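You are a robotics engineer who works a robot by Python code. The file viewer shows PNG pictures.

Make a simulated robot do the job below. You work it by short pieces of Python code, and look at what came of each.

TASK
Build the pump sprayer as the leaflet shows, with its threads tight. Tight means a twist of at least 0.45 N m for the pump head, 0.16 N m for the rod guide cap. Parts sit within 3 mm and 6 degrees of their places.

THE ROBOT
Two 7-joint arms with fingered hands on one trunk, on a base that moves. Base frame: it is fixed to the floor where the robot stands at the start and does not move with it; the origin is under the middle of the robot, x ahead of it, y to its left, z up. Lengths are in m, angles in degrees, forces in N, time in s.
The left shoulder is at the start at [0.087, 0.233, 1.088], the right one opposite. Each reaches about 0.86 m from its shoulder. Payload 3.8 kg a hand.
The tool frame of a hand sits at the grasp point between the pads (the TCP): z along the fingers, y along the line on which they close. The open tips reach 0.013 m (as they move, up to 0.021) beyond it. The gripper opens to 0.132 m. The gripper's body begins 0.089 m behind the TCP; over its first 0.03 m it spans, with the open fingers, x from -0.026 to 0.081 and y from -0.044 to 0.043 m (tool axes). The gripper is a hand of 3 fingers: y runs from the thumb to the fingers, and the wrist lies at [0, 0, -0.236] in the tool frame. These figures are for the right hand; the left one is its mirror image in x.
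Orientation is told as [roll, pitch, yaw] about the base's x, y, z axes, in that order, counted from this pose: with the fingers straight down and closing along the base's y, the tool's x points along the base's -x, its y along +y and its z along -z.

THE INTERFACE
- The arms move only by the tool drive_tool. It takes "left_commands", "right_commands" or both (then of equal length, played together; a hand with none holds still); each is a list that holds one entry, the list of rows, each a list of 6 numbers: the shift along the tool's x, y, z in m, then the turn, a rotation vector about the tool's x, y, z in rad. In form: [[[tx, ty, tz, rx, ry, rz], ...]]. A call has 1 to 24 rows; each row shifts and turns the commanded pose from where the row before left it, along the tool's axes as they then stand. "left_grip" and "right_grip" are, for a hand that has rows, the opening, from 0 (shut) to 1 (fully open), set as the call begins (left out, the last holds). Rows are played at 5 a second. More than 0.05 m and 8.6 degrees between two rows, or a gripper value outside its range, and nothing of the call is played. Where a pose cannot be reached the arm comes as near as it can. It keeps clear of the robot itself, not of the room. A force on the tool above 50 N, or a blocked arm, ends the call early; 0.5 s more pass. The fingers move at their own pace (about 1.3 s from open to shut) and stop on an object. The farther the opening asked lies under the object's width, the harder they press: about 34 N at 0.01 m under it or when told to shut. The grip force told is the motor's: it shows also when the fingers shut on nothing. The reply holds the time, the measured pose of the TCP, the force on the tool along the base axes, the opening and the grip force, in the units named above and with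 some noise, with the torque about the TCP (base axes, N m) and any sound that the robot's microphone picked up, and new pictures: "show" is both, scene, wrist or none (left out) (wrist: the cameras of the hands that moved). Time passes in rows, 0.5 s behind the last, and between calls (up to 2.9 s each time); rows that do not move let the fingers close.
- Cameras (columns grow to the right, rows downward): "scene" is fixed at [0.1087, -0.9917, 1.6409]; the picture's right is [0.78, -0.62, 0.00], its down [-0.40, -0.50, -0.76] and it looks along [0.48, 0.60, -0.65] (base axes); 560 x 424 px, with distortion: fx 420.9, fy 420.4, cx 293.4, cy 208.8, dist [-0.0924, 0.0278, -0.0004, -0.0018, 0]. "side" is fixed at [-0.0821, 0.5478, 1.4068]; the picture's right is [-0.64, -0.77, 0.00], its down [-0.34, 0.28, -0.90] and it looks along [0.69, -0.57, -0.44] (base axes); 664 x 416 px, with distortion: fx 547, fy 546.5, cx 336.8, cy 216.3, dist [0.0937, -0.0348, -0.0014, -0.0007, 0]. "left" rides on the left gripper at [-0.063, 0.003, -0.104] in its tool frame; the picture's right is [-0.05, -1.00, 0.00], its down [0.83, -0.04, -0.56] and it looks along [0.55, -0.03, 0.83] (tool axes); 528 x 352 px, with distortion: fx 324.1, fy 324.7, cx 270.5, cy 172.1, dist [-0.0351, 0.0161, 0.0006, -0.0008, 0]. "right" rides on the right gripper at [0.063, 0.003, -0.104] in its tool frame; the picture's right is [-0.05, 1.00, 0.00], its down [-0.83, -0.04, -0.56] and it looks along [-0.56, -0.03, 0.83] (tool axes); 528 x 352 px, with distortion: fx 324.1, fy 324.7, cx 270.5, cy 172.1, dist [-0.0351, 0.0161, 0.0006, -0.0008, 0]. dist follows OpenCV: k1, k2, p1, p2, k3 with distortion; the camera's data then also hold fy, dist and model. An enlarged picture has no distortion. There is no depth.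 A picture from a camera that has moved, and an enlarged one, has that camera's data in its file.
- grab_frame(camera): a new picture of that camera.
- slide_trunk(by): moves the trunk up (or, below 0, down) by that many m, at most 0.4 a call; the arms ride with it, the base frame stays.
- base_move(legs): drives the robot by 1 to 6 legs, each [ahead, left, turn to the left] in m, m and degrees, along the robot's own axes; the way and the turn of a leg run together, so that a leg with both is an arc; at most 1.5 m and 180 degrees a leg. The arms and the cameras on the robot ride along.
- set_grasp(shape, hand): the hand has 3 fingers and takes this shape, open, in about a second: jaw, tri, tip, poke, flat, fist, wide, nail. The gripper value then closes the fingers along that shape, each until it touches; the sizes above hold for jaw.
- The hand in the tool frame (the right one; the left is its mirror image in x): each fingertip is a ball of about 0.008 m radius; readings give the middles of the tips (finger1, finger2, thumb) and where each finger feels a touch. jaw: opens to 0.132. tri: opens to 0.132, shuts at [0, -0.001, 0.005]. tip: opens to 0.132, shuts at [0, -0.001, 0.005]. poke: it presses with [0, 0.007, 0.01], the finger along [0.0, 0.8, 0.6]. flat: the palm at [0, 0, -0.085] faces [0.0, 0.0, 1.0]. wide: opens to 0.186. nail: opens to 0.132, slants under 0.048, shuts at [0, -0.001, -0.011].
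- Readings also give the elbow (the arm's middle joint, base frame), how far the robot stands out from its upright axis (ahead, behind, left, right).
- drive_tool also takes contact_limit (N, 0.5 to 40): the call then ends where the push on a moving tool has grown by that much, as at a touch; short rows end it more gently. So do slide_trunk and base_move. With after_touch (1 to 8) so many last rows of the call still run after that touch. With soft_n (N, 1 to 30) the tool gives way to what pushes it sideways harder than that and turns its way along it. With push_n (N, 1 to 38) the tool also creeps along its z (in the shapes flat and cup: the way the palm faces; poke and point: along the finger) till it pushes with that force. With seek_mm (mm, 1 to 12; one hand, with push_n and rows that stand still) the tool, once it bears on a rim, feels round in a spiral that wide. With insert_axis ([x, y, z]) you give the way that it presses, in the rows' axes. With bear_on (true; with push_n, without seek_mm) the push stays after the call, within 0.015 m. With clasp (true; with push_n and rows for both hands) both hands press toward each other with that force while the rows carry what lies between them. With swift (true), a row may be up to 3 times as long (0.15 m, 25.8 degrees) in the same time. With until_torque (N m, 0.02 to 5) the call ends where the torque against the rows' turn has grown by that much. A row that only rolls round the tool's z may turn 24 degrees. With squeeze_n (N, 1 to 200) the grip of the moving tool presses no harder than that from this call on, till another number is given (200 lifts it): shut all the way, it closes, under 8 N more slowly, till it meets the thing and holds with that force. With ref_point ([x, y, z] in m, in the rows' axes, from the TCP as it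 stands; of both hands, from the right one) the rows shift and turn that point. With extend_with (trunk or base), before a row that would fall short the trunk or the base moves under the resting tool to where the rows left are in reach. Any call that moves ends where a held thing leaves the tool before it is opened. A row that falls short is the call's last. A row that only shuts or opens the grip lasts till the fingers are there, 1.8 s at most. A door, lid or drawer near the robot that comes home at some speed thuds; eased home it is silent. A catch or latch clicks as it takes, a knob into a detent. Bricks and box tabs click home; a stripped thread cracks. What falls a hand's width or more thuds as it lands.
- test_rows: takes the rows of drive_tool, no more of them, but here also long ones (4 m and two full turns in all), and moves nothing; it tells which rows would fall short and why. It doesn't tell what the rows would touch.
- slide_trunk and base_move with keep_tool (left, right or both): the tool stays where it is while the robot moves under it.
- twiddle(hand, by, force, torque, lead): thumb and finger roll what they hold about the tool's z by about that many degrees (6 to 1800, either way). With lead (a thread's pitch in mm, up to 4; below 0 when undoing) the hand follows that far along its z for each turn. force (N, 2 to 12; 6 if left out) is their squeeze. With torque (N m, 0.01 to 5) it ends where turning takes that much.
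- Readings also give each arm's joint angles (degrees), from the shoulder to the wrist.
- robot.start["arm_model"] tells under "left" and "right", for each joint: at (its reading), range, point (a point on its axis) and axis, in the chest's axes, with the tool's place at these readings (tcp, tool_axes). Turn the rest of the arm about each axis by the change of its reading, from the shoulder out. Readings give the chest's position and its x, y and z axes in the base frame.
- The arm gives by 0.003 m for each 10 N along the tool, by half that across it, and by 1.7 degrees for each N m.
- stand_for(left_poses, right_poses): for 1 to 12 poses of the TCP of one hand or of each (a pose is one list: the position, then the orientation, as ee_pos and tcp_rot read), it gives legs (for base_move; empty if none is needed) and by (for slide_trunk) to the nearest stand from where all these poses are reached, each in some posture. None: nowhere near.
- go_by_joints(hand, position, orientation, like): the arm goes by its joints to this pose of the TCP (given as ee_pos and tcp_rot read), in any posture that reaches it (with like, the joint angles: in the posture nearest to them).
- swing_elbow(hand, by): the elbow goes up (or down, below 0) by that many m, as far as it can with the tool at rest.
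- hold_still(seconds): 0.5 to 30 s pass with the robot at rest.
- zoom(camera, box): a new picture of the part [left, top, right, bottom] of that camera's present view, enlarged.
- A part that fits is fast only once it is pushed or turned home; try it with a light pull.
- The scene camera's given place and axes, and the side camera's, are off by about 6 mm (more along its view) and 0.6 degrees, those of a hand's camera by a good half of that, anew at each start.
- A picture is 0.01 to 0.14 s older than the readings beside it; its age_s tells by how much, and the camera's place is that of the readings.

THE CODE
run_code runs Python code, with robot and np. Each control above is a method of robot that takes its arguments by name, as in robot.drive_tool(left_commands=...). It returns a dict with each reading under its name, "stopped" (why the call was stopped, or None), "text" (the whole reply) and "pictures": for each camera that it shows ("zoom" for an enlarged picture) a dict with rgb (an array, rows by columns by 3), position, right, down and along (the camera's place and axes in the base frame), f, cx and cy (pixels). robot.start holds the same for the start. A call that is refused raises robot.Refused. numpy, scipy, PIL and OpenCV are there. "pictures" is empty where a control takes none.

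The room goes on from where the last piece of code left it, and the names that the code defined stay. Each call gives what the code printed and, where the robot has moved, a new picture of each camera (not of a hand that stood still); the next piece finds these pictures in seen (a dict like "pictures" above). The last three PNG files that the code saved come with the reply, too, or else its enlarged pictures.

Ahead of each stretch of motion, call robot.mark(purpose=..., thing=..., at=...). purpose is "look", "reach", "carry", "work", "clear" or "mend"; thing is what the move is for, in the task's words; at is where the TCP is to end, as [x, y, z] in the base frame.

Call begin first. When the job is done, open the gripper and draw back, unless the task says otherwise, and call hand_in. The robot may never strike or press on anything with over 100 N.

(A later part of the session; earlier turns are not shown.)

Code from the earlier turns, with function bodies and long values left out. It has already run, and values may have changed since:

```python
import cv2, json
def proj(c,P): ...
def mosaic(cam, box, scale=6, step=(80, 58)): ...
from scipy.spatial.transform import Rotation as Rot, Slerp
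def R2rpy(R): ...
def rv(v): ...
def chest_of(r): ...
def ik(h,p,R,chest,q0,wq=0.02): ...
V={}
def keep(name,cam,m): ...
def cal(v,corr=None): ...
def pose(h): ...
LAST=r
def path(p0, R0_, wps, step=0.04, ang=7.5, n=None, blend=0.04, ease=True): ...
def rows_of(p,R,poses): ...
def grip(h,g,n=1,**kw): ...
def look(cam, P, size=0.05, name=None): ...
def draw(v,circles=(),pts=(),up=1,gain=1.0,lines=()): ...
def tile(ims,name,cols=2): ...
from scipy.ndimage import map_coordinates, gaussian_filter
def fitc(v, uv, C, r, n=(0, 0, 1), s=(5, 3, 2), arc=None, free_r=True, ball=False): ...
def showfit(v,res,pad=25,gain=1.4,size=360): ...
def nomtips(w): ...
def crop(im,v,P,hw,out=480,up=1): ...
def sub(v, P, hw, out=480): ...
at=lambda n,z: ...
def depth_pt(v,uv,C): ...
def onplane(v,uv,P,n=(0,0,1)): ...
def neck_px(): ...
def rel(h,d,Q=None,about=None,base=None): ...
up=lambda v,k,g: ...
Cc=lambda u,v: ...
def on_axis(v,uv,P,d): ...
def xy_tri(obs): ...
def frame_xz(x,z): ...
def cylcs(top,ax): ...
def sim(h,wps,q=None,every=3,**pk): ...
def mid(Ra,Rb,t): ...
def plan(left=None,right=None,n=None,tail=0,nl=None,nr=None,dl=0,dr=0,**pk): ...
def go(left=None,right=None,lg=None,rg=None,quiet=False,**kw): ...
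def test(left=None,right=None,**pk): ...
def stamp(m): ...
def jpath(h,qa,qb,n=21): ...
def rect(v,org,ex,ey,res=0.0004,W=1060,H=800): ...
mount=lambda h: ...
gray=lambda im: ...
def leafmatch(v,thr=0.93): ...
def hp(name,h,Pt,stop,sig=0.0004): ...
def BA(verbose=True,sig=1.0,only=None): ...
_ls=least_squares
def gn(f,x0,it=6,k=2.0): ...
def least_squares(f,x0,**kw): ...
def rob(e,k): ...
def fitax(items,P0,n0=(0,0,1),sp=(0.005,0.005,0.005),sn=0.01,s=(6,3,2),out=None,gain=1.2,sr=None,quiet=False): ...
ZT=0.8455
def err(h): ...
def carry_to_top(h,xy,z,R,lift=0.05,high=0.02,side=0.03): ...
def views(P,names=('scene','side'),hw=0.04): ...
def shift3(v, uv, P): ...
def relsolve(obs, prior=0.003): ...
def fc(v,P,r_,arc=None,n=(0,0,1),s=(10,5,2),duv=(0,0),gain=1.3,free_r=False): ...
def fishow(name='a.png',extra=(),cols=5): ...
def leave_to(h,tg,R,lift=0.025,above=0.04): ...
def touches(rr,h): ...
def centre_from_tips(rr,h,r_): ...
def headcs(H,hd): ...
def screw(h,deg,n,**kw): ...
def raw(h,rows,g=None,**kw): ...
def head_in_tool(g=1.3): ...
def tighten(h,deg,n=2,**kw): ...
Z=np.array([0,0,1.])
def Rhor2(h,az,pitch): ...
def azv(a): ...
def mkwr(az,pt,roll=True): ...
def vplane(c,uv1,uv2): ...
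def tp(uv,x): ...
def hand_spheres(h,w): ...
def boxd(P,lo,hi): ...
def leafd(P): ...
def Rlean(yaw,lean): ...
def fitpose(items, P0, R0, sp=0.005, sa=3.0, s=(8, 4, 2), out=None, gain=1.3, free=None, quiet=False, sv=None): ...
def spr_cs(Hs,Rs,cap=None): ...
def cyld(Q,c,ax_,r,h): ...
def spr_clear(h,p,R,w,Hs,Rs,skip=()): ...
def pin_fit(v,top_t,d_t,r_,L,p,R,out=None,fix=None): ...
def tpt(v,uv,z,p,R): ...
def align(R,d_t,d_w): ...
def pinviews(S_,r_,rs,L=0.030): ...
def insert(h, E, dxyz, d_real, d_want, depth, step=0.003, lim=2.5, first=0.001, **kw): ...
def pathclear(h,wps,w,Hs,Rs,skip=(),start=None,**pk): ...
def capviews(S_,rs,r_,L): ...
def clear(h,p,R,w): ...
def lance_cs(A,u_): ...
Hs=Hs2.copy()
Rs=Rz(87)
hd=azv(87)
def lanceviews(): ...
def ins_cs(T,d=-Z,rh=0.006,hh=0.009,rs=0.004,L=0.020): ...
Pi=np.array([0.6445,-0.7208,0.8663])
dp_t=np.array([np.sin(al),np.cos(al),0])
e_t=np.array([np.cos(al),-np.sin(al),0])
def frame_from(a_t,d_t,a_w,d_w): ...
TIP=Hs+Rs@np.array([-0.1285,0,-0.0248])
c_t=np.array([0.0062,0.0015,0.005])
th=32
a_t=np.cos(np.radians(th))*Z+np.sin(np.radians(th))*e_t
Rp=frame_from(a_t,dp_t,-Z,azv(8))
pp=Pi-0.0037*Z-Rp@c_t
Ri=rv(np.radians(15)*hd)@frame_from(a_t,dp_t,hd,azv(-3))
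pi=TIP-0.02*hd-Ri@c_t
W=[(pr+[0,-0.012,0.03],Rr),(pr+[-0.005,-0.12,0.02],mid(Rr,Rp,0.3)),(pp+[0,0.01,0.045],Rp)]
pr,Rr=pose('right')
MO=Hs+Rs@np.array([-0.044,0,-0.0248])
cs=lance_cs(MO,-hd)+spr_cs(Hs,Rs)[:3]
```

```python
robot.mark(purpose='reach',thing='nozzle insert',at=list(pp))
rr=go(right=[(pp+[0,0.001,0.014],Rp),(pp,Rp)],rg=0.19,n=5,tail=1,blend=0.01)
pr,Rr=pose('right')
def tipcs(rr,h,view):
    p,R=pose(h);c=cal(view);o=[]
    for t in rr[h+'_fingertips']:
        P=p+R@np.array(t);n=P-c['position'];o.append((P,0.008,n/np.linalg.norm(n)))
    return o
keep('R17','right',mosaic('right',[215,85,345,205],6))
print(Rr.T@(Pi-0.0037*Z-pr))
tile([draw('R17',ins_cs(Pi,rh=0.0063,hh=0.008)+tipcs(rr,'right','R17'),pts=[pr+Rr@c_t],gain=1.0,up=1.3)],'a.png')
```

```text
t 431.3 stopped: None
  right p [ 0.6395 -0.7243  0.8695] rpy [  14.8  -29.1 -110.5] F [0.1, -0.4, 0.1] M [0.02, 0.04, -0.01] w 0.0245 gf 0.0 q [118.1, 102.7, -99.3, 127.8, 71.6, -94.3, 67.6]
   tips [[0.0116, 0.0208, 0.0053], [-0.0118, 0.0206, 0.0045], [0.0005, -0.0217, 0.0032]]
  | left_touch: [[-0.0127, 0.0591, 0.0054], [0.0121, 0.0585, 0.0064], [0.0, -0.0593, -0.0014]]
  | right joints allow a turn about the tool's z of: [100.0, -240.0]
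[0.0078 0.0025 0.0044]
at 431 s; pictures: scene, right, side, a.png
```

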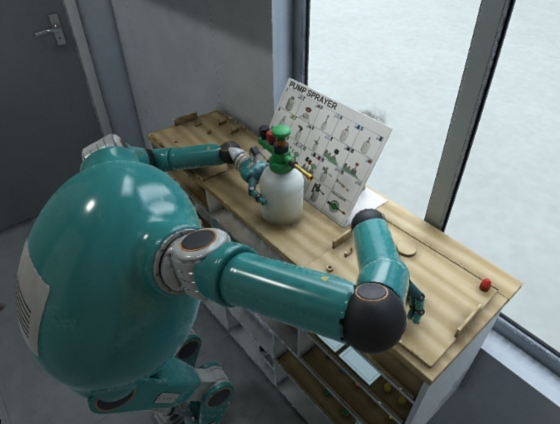

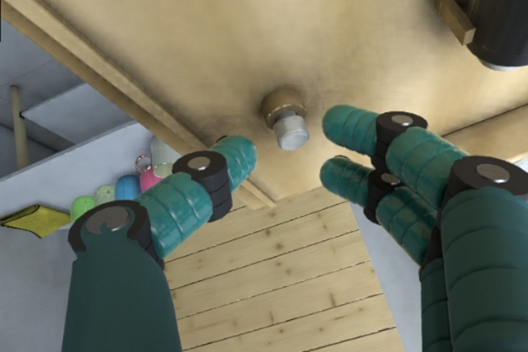

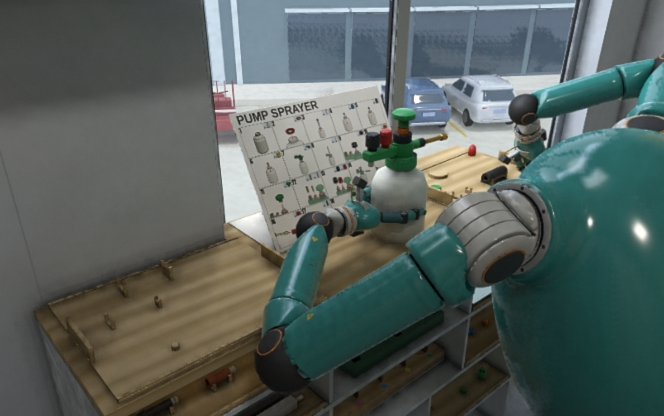

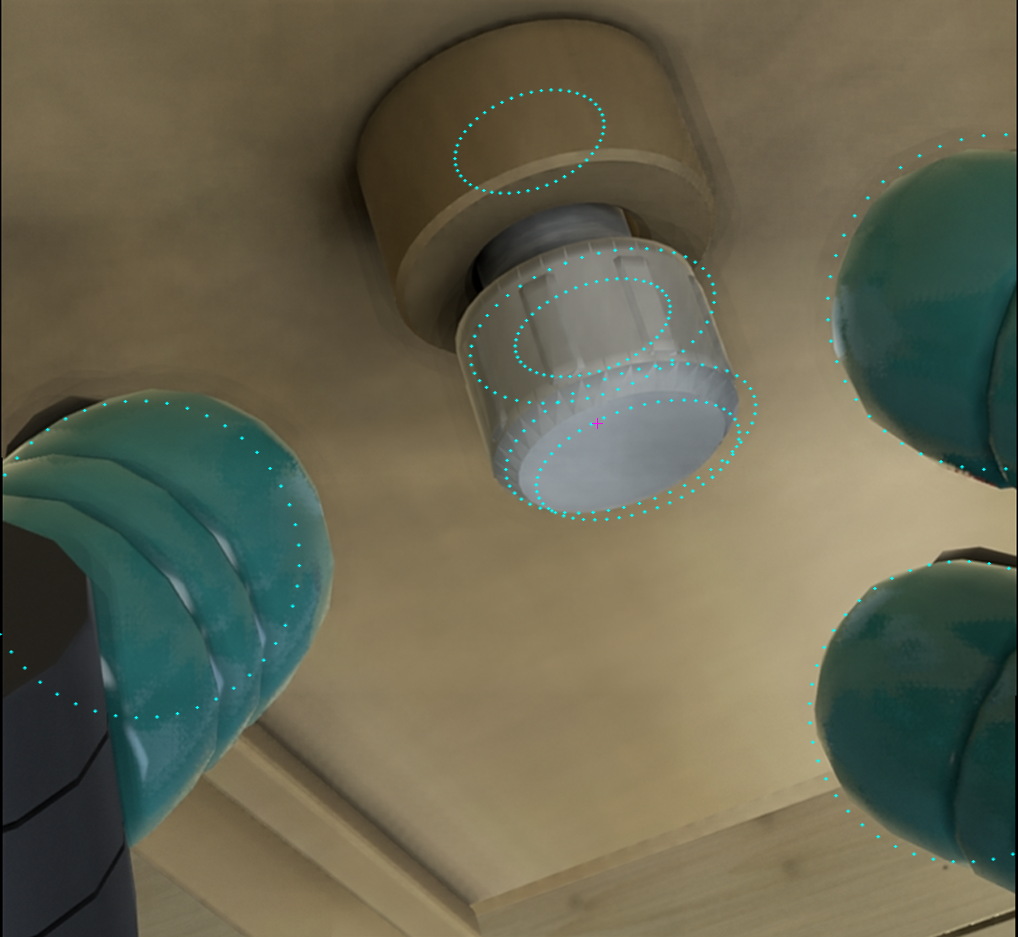

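```python
out=[]
Pf,_=fitax([('R17',0,0.0051,None),('R17',-0.008,0.0063,[(10,190)]),('R17',ZT-Pi[2],0.0085,[(20,190)]),('R17',0.855-Pi[2],0.0085,[(10,200)])],Pi+[-0.0007,0,0],sp=(0.004,0.004,0.0005),sn=0.01,s=(12,6,3),out=out,sr=0.3)
Pf2,_=fitax([('R16',0,0.0051,None),('R16',-0.008,0.0063,[(10,190)]),('R16',ZT-Pi[2],0.0085,[(20,190)]),('R16',0.855-Pi[2],0.0085,[(10,200)])],Pi,sp=(0.004,0.004,0.0005),sn=0.01,s=(8,4,2),out=out,sr=0.3)
tile(out,'a.png')
print(Rr.T@(Pf-0.0037*Z-pr),Rr.T@(Pf2-0.0037*Z-pr))
```

```text
fit [ 0.6439 -0.7212  0.8654] axis [-0.  0.  1.] tilt 0.0 err [0.24, 1.69, 1.35, 0.73] ('dr', array([ 0.12,  0.19, -0.6 , -0.16]))
fit [ 0.6444 -0.7204  0.8663] axis [-0.  0.  1.] tilt 0.0 err [0.23, 0.75, 0.48, 0.94] ('dr', array([ 0.09,  0.04, -0.33,  0.22]))
[0.0078 0.0017 0.0053] [0.0081 0.0023 0.0042]
at 431 s; pictures: a.png
```

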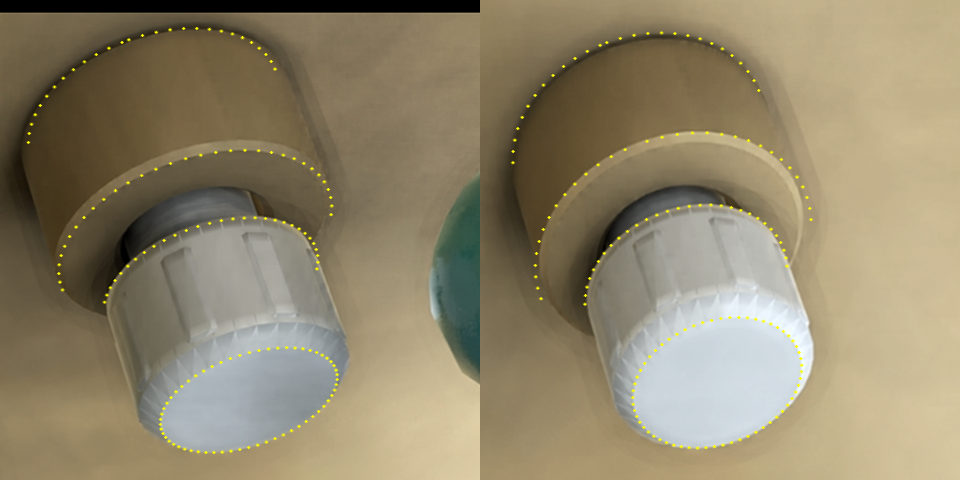

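```python
robot.mark(purpose='reach',thing='nozzle insert',at=list(pr+Rr@np.array([0.0015,0.0003,0.0005])))
rr=raw('right',[[0.0015,0.0003,0.0005,0,0,0]]+[[0]*6]*5,g=0.0,squeeze_n=6)
pr,Rr=pose('right')
keep('R18','right',mosaic('right',[215,85,345,205],6))
tile([draw('R18',ins_cs(Pi,rh=0.0063,hh=0.008),pts=[pr+Rr@c_t],gain=1.1,up=1.1)],'a.png')
```

```text
t 432.9 stopped: None
  right p [ 0.6407 -0.7234  0.8697] rpy [  14.9  -29.1 -110.4] F [1.1, 0.0, -0.3] M [-0.01, -0.02, 0.0] w 0.002 gf 5.5 q [118.0, 102.5, -99.2, 127.7, 71.6, -94.2, 67.8]
   tips [[0.0121, 0.012, 0.0062], [-0.0123, 0.0039, 0.0047], [0.0004, -0.0098, 0.0039]]
  | left_mean force: [-0.09, 0.15, 0.09]
  | left_touch: [[-0.0121, 0.0596, 0.0065], [0.0114, 0.0579, 0.0062], [0.0005, -0.0587, -0.0019]]
  | right_mean force: [0.16, 0.31, 0.24]
  | right_touch: [[0.0104, 0.0065, 0.006], -, [0.0027, -0.0036, 0.004]]
  | right joints allow a turn about the tool's z of: [100.0, -240.0]
at 433 s; pictures: scene, right, side, a.png
```

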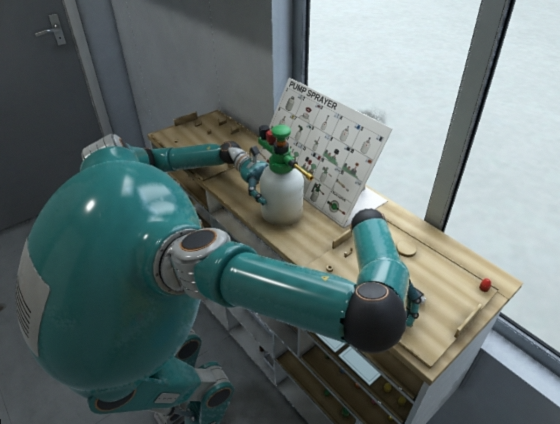

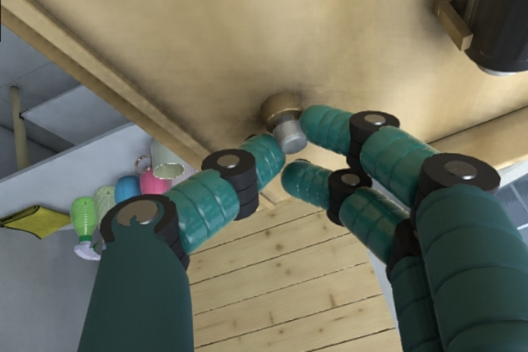

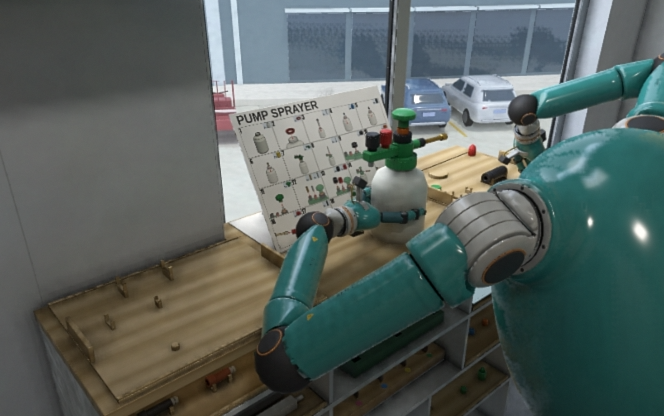

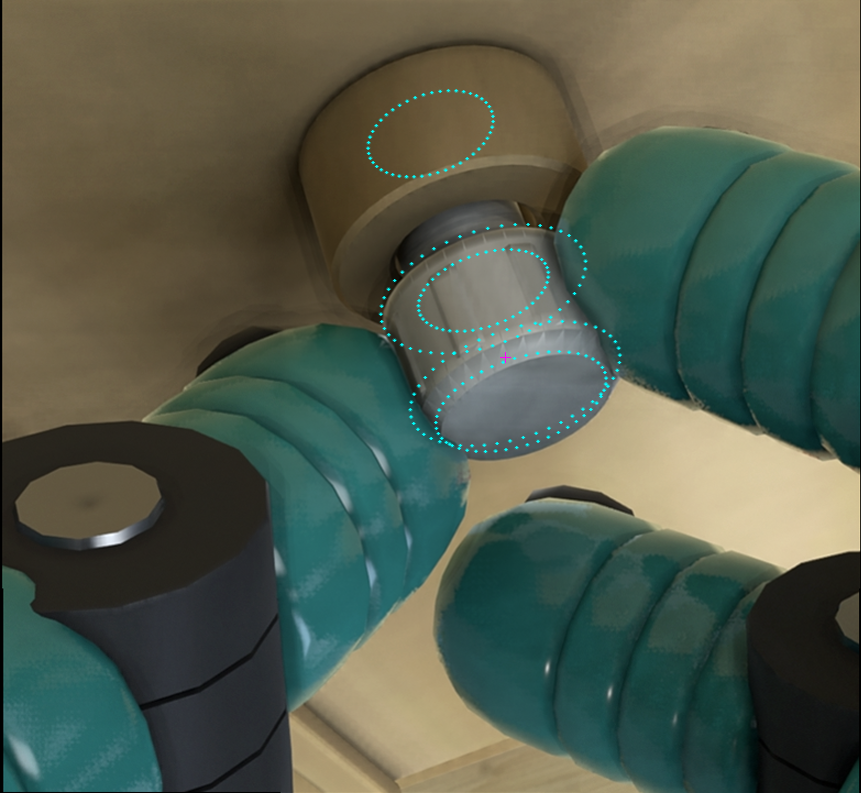

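```python
TIP=TIP+np.array([0,0,-0.0004])
pi=TIP-0.028*hd-Ri@c_t
pr,Rr=pose('right')
W=[(pr+[0,0,0.02],Rr),(pr+[0,0.005,0.05],Rr),(pi-0.05*hd,Ri),(pi,Ri)]
robot.mark(purpose='carry',thing='nozzle insert',at=list(pi))
ps=[(pr+np.array([0,0,z_]),Rr) for z_ in (0.004,0.011,0.022)]+path(pr+np.array([0,0,0.022]),Rr,W[1:],n=19,blend=0.025)
rows=rows_of(pr,Rr,ps)+[[0]*6]
print(np.abs(np.array(rows)).max(0), max(np.linalg.norm(r_[3:]) for r_ in rows)*57.3)
t=robot.test_rows(right_commands=[[[float(x) for x in r_] for r_ in rows]]);print(t['text'])
if 'every row is in reach' in t['text']:
    rr=raw('right',rows)
def insviews(hw=0.04,box=[215,20,345,200]):
    pr,Rr=pose('right');T=pr+Rr@T_t;d=Rr@a_t;E=T+0.02*d
    print('end',E,'off',(Rs.T@(E-TIP)*1000).round(1),'dir',Rs.T@d)
    look('side',TIP-0.01*hd,hw,'sdA');look('scene',TIP-0.01*hd,hw,'scA');keep('RA','right',mosaic('right',box,5))
    cs=ins_cs(T,d,rh=0.0063,hh=0.008)+[(TIP,0.0075,hd),(TIP,0.0045,hd),(TIP+0.0105*hd,0.0075,hd)]
    tile([draw('sdA',cs,up=1.3,gain=1.3),draw('scA',cs,up=1.3,gain=1.4),draw('RA',cs,gain=1.2)],'a.png')
T_t=c_t-0.0037*a_t
insviews()
```

```text
[0.0165 0.0087 0.024  0.0564 0.0864 0.0176] 6.000291637339993
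every row is in reach
right fingertips at the last pose, as now bent (base frame): [[0.675, -0.402, 1.039], [0.654, -0.413, 1.029], [0.651, -0.404, 1.045]]
t 438.0 stopped: None
  right p [ 0.6581 -0.4107  1.0424] rpy [ -48.4   39.4 -144.5] F [0.2, -1.1, 1.0] M [0.02, -0.02, 0.0] w 0.002 gf 6.4 q [128.3, 98.7, -94.4, 112.3, 162.6, -60.1, 57.4]
   tips [[0.0121, 0.012, 0.0062], [-0.0123, 0.0039, 0.0047], [0.0004, -0.0098, 0.0039]]
  | left_touch: [[-0.0125, 0.0593, 0.0056], [0.0122, 0.058, 0.0061], [-0.0001, -0.0594, -0.0021]]
  | right_touch: [[0.0092, 0.0073, 0.0063], -, [0.0033, -0.0036, 0.0043]]
  | right joints allow a turn about the tool's z of: [110.0, -240.0]
end [ 0.6636 -0.3878  1.0429] off [-13.1  -0.6   1. ] dir [ 1.     -0.0039 -0.0021]
at 438 s; pictures: scene, right, side, a.png
```

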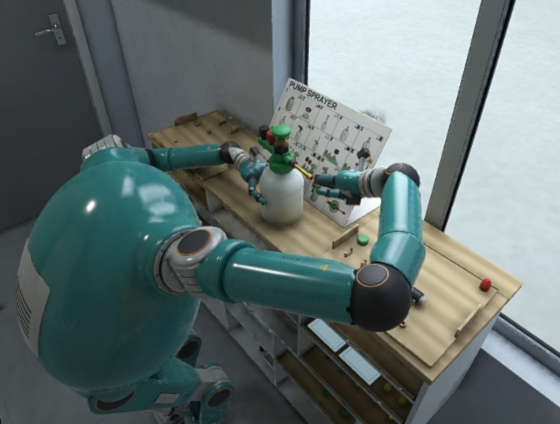

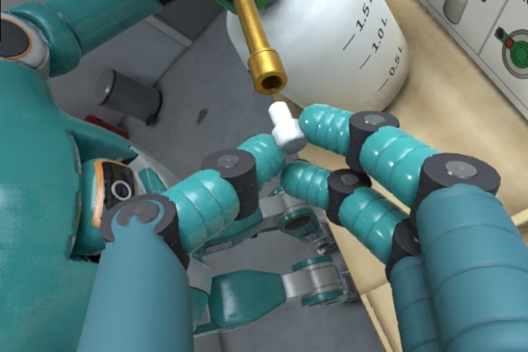

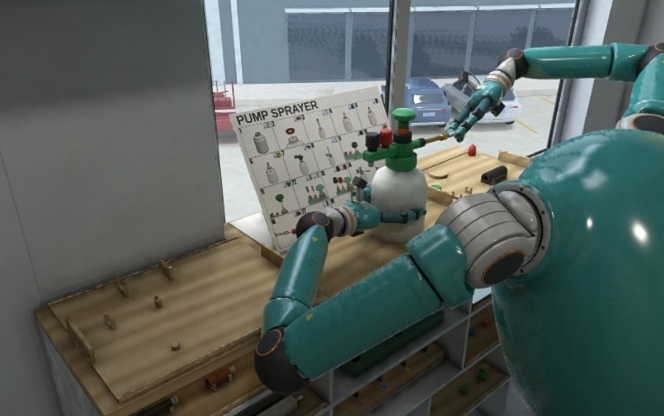

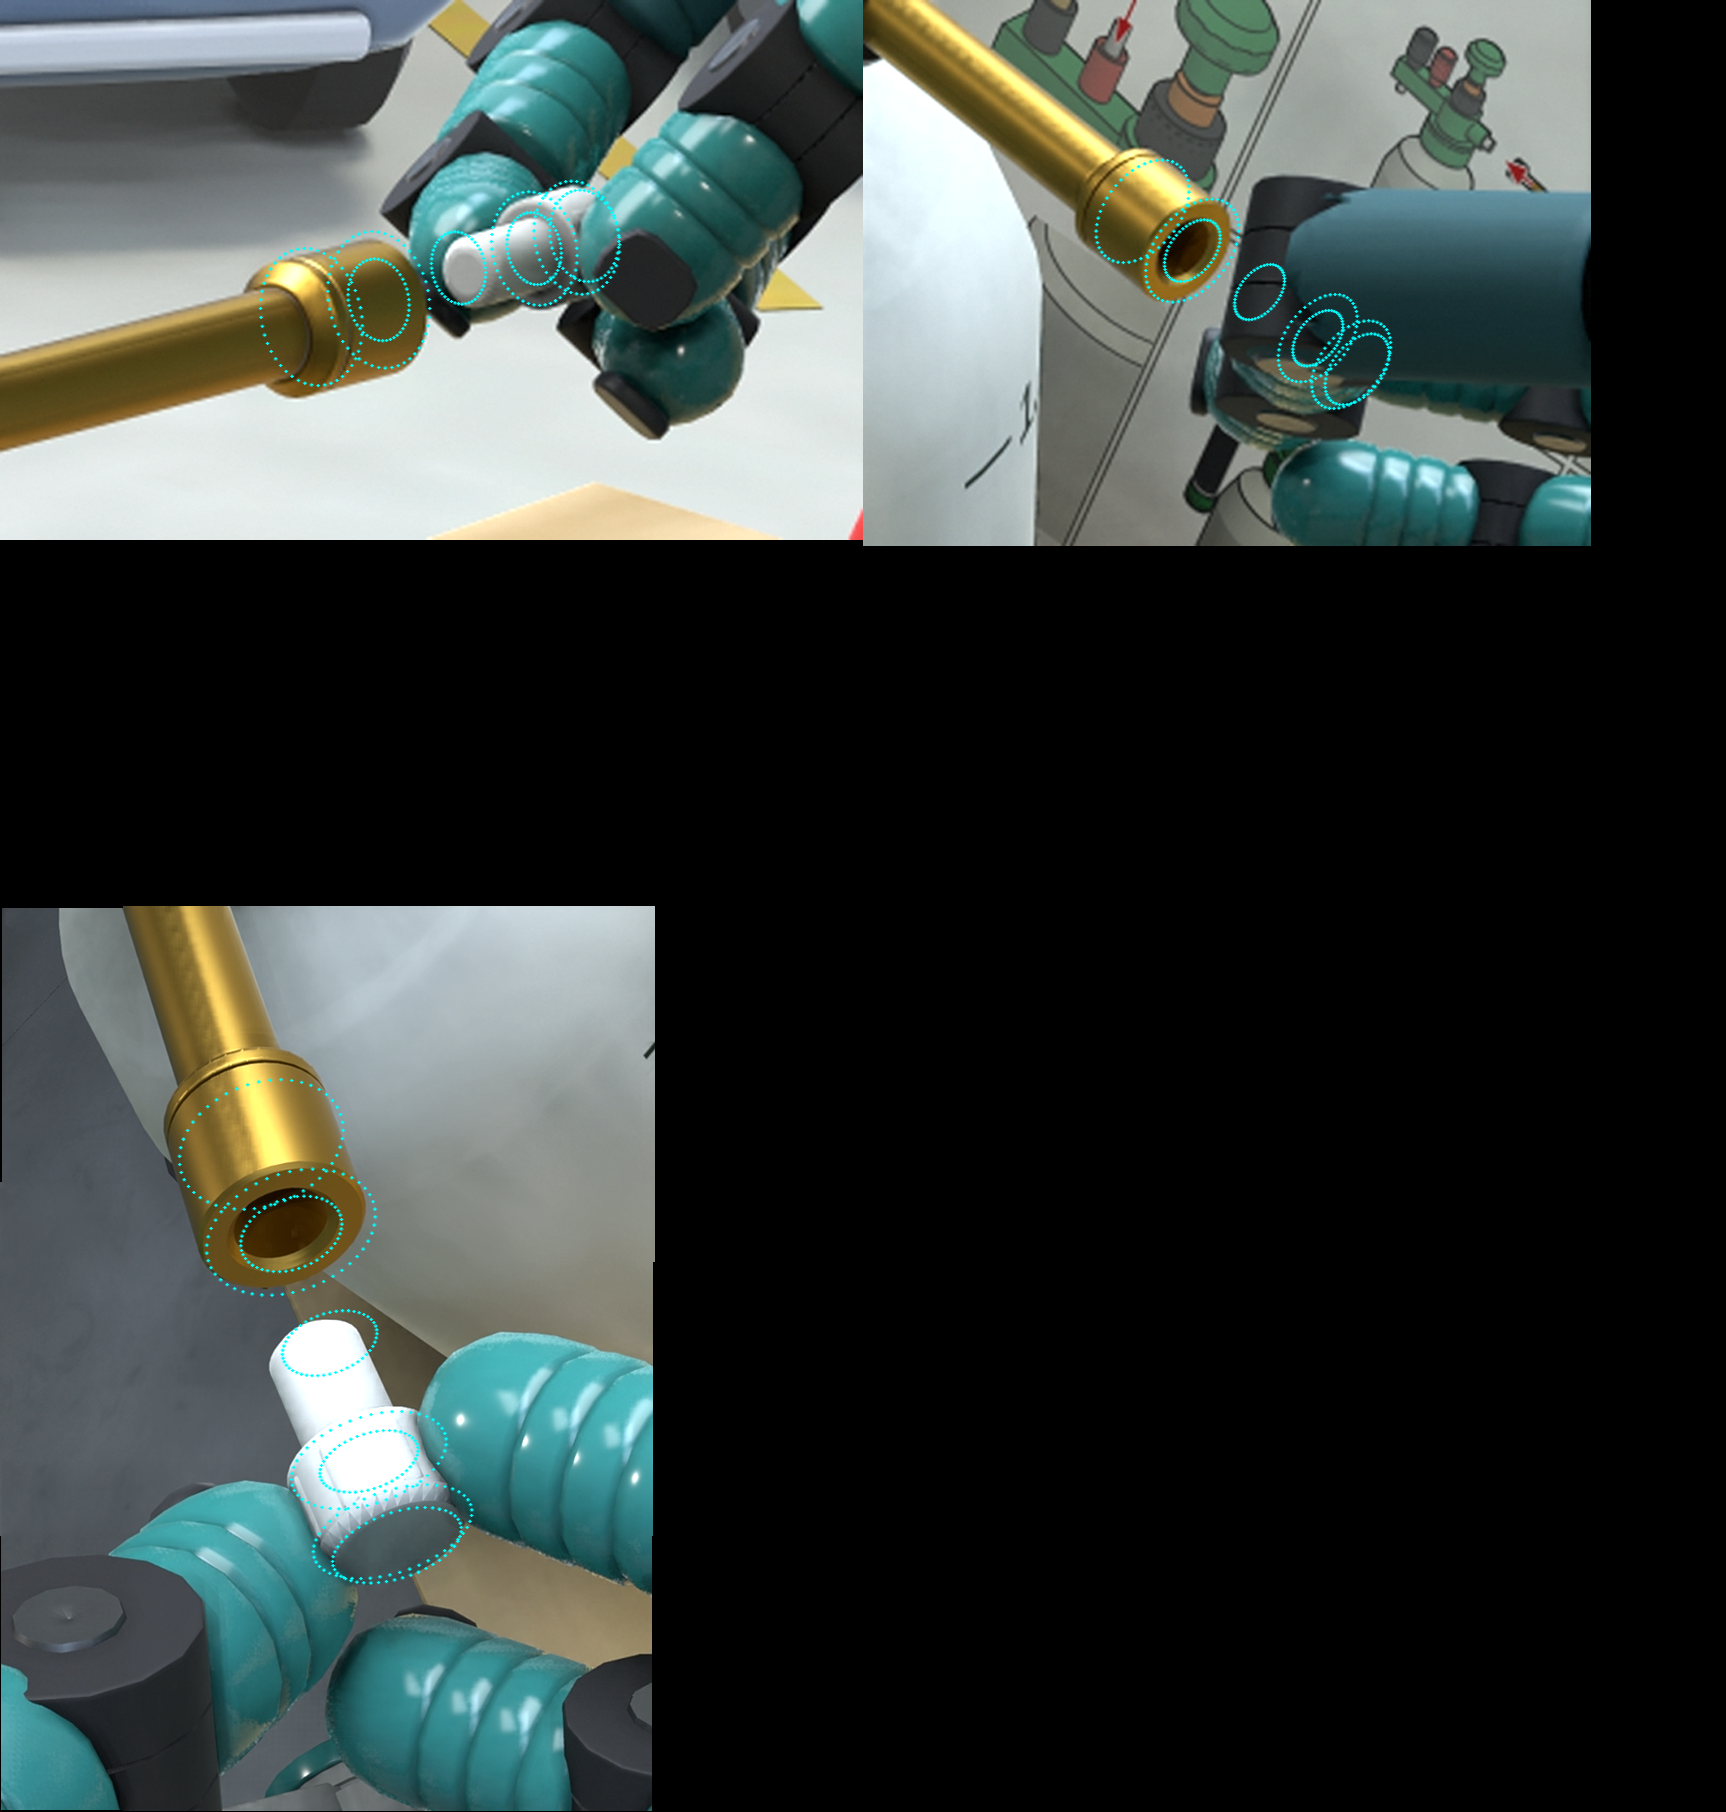

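```python
from scipy.ndimage import map_coordinates
def silfit(items,P0,d0,out=None,s=(10,5,2.5),sp=0.004,sa=8.0,sr=0.4,gain=1.1):
    # items: (view, h0, h1, r, sides); fits the axis (2 shifts, 2 turns about P0) to the straight outlines
    P0=np.array(P0,float);d0=np.array(d0,float);d0/=np.linalg.norm(d0)
    a=np.cross(d0,[1,0,0] if abs(d0[0])<0.9 else [0,1,0]);a/=np.linalg.norm(a);b=np.cross(d0,a)
    vs={i[0]:(cal(i[0]),gaussian_filter(V[i[0]]['rgb'].astype(np.float32),(0.8,0.8,0))) for i in items}
    rs=sorted({i[3] for i in items})
    def model(x):
        P=P0+(x[0]*a+x[1]*b)/1000;d=rv(np.radians(x[2])*a+np.radians(x[3])*b)@d0;o=[]
        for v,h0,h1,r_,sides in items:
            c=vs[v][0];w=c['position']-P;w=w-d*(w@d);D=np.linalg.norm(w);w/=D;n=np.cross(d,w);r2=r_+x[4+rs.index(r_)]/1000
            if n@c['right']*1.0-n@c['down']*0.999<0: n=-n   # +1: toward the picture's upper right
            for sg in sides:
                o.append((v,proj(c,P+np.outer(np.linspace(h0,h1,14),d)+r2*(sg*n*np.sqrt(1-(r2/D)**2)+w*r2/D))))
        return o,P,d
    x=np.zeros(4+len(rs))
    for ss in [q for q in s for _ in (0,1)]:
        D_=[]
        for v,U in model(x)[0]:
            t=U[-1]-U[0];t/=np.linalg.norm(t);N=np.array([-t[1],t[0]]);k=np.arange(-ss,ss+0.01,0.25)
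            Q=U[:,None,:]+k[None,:,None]*N
            I=np.stack([map_coordinates(vs[v][1][...,ch_],[Q[...,1],Q[...,0]],order=1,mode='nearest') for ch_ in range(3)],-1)
            g=np.linalg.norm(np.gradient(I,axis=1),axis=-1)*np.exp(-0.5*(k/ss/1.2)**2);j=g.argmax(1)
            D_.append((U+k[j][:,None]*N,N))
        f=lambda y:np.concatenate([rob((U-E)@N,0.7) for (v,U),(E,N) in zip(model(y)[0],D_)]+[y[:2]/1000/sp,y[2:4]/sa,y[4:]/sr])
        x=_ls(f,x,method='lm').x
    M,P,d=model(x);print('axis',P,d,'dr',x[4:].round(2),'err',[round(float(np.median((U-E)@N)),1) for (v,U),(E,N) in zip(M,D_)])
    if out is not None:
        for v in vs:
            U=np.vstack([u for vv,u in M if vv==v]);lo=U.min(0)-45;hi=U.max(0)+45;k_=480/max(hi-lo)
            o=cv2.warpAffine(np.clip(V[v]['rgb']*float(gain),0,255).astype(np.uint8),np.array([[k_,0,-lo[0]*k_],[0,k_,-lo[1]*k_]]),(480,480),flags=cv2.INTER_CUBIC)
            for u_ in U:
                u_=(u_-lo)*k_;cv2.circle(o,(int(u_[0]*16),int(u_[1]*16)),20,(255,0,0),-1,cv2.LINE_AA,4)
            out.append(o)
    return P,d
pr,Rr=pose('right');T=pr+Rr@T_t;d=Rr@a_t;E=T+0.02*d
out=[]
E1,d1=silfit([('RA',-0.008,-0.002,0.004,(1,-1)),('RA',-0.0175,-0.013,0.0063,(-1,)),('sdA',-0.011,-0.001,0.004,(1,-1))],E+np.array([-0.001,0,0]),d,out=out,s=(12,6,3))
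L1,dl1=silfit([('RA',0.001,0.011,0.0075,(1,-1)),('RA',0.02,0.036,0.005,(1,-1)),('sdA',0.001,0.011,0.0075,(1,-1)),('sdA',0.02,0.05,0.005,(1,-1))],TIP,hd,out=out)
L2,dl2=silfit([('scA',0.001,0.011,0.0075,(1,-1)),('scA',0.02,0.05,0.005,(1,-1)),('sdA',0.001,0.011,0.0075,(1,-1)),('sdA',0.02,0.05,0.005,(1,-1))],TIP,hd,out=out)
tile(out,'a.png',4)
print(Rs.T@(E1-L1)*1000,Rs.T@d1,Rs.T@dl1,Rs.T@dl2)
```

```text
axis [ 0.6619 -0.3878  1.0427] [-0.0316  0.9993  0.0197] dr [-0.01 -0.66] err [-0.0, -0.0, 0.0, 0.0, -0.1]
axis [ 0.6628 -0.3746  1.0414] [0.0518 0.9987 0.0008] dr [-0.04  0.02] err [-0.1, -0.0, 0.2, -0.1, 0.2, -0.1, -0.2, 0.2]
axis [ 0.6637 -0.3747  1.041 ] [0.0515 0.9987 0.0023] dr [-0.02 -0.05] err [-0.0, -0.3, 0.0, -0.1, -0.1, -0.0, -0.0, -0.0]
[-13.1685   0.2184   1.2794] [0.9963 0.0839 0.0197] [1.     0.0006 0.0008] [1.     0.0008 0.0023]
at 438 s; pictures: a.png
```

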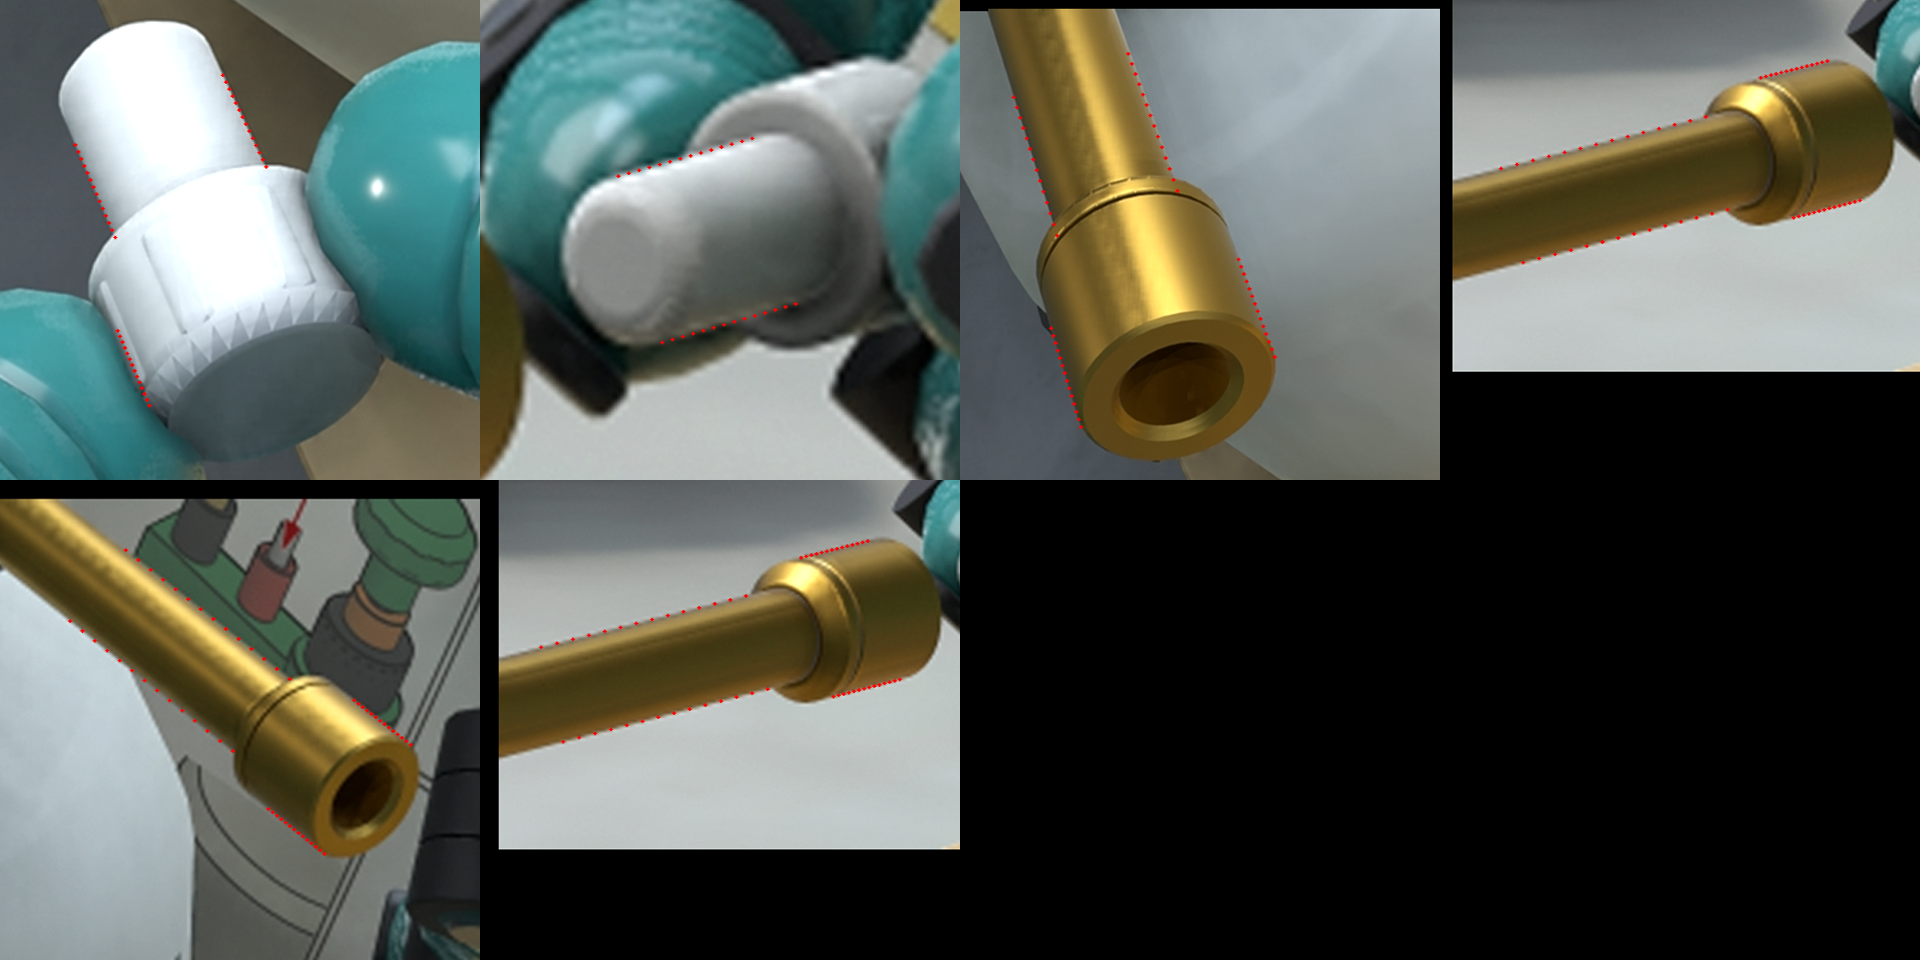

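```python
def ins_rows(h,E,dxyz,d_real,d_want,depth,step=0.003,first=0.001,roll=0):
    p0=pose(h);d_real=np.array(d_real,float);d_real/=np.linalg.norm(d_real);d_want=np.array(d_want,float)
    Q=rv(np.radians(roll)*d_want)@align(np.eye(3),d_real,d_want);w1=rel(h,np.array(dxyz)+first*d_want,Q,E,p0)
    ang=np.degrees(Rot.from_matrix(Q).magnitude());m=max(1,int(np.ceil(max(ang/3,np.linalg.norm(w1[0]-p0[0])/0.004))))
    n=int(np.ceil((depth-first)/step-1e-6))
    ps=[(p0[0]+(w1[0]-p0[0])*k/m,mid(p0[1],w1[1],k/m)) for k in range(1,m+1)]+[(w1[0]+d_want*(depth-first)*k/n,w1[1]) for k in range(1,n+1)]
    return [[float(x) for x in r_] for r_ in rows_of(*p0,ps)],ps
off=E1-L1;dx=-(off-hd*(off@hd))
for roll in (0,6):
    rows,ps=ins_rows('right',E1,dx,d1,hd,0.030,first=0.006,roll=roll)
    t=robot.test_rows(right_commands=[rows]);print(roll,t['text'])
    q=np.array(LAST['right_joint angles'])
    for p,R in ps: q,e=ik('right',p,R,chest_of(LAST),q,wq=0.3)
    print(q.round(0),e)
```

```text
0 every row is in reach
right fingertips at the last pose, as now bent (base frame): [[0.676, -0.374, 1.038], [0.654, -0.383, 1.029], [0.651, -0.373, 1.044]]
[131.  97. -94. 118. 158. -51.  67.] 0.00022485997728706957
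6 every row is in reach
right fingertips at the last pose, as now bent (base frame): [[0.675, -0.374, 1.037], [0.653, -0.383, 1.03], [0.652, -0.373, 1.046]]
[130.  96. -95. 115. 161. -54.  69.] 0.00019301173417153117
at 438 s; pictures: scene, side
```

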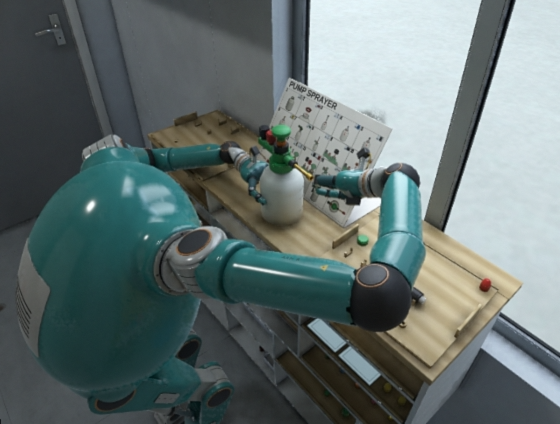

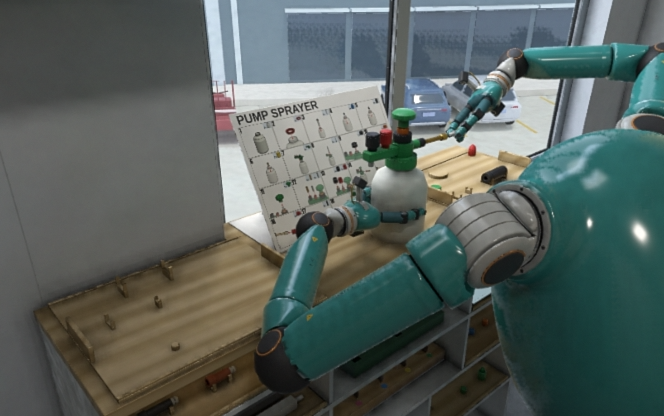

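```python
pr,Rr=pose('right');a_t=Rr.T@d1;E_t=Rr.T@(E1-pr);T_t=E_t-0.02*a_t;TIP=L1
rows,ps=ins_rows('right',E1,dx,d1,hd,0.0105,first=0.006,step=0.0045)
robot.mark(purpose='carry',thing='nozzle insert',at=list(ps[-1][0]+0.015*hd))
rr=raw('right',rows+[[0]*6],contact_limit=2.5)
insviews()
pr,Rr=pose('right');E=pr+Rr@E_t;d=Rr@a_t;out=[]
E1,d1=silfit([('RA',-0.008,-0.002,0.004,(1,-1)),('RA',-0.0175,-0.013,0.0057,(-1,)),('sdA',-0.011,-0.005,0.004,(1,-1))],E,d,out=out,s=(10,5,3))
L1,dl1=silfit([('RA',0.001,0.011,0.0075,(1,-1)),('RA',0.02,0.036,0.005,(1,-1)),('sdA',0.004,0.011,0.0075,(1,-1)),('sdA',0.02,0.05,0.005,(1,-1))],TIP,hd,out=out)
tile(out,'b.png',4)
print(Rs.T@(E1-L1)*1000,Rs.T@d1,Rs.T@dl1)
```

```text
t 439.0 stopped: None
  right p [ 0.6573 -0.3983  1.0403] rpy [ -47.1   39.  -148.3] F [-1.1, -0.5, 0.2] M [-0.01, -0.02, -0.03] w 0.002 gf 5.7 q [129.4, 99.8, -94.2, 116.9, 159.0, -53.7, 64.0]
   tips [[0.0121, 0.012, 0.0062], [-0.0123, 0.0039, 0.0047], [0.0004, -0.0098, 0.0039]]
  | left_touch: [[-0.0119, 0.0588, 0.0056], [0.0124, 0.0585, 0.0055], [-0.0001, -0.0577, -0.0019]]
  | right_touch: [[0.0102, 0.0068, 0.0058], -, [0.0029, -0.0041, 0.0042]]
  | right joints allow a turn about the tool's z of: [110.0, -240.0]
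end [ 0.663  -0.3757  1.0402] off [-1.1 -0.2 -1.2] dir [1.     0.0044 0.0018]
axis [ 0.6623 -0.3757  1.0385] [ 0.008   0.9966 -0.0819] dr [0.06 0.  ] err [0.3, -0.2, 0.1, -0.5, 0.1]
axis [ 0.6637 -0.3747  1.0414] [0.0462 0.9989 0.0024] dr [-0.04 -0.01] err [-0.3, 0.1, 0.1, -0.0, 0.2, -0.1, -0.0, 0.1]
[-1.0527  1.4023 -2.8782] [ 0.9957  0.0441 -0.0819] [1.     0.0062 0.0024]
at 439 s; pictures: scene, right, side, a.png, b.png
```

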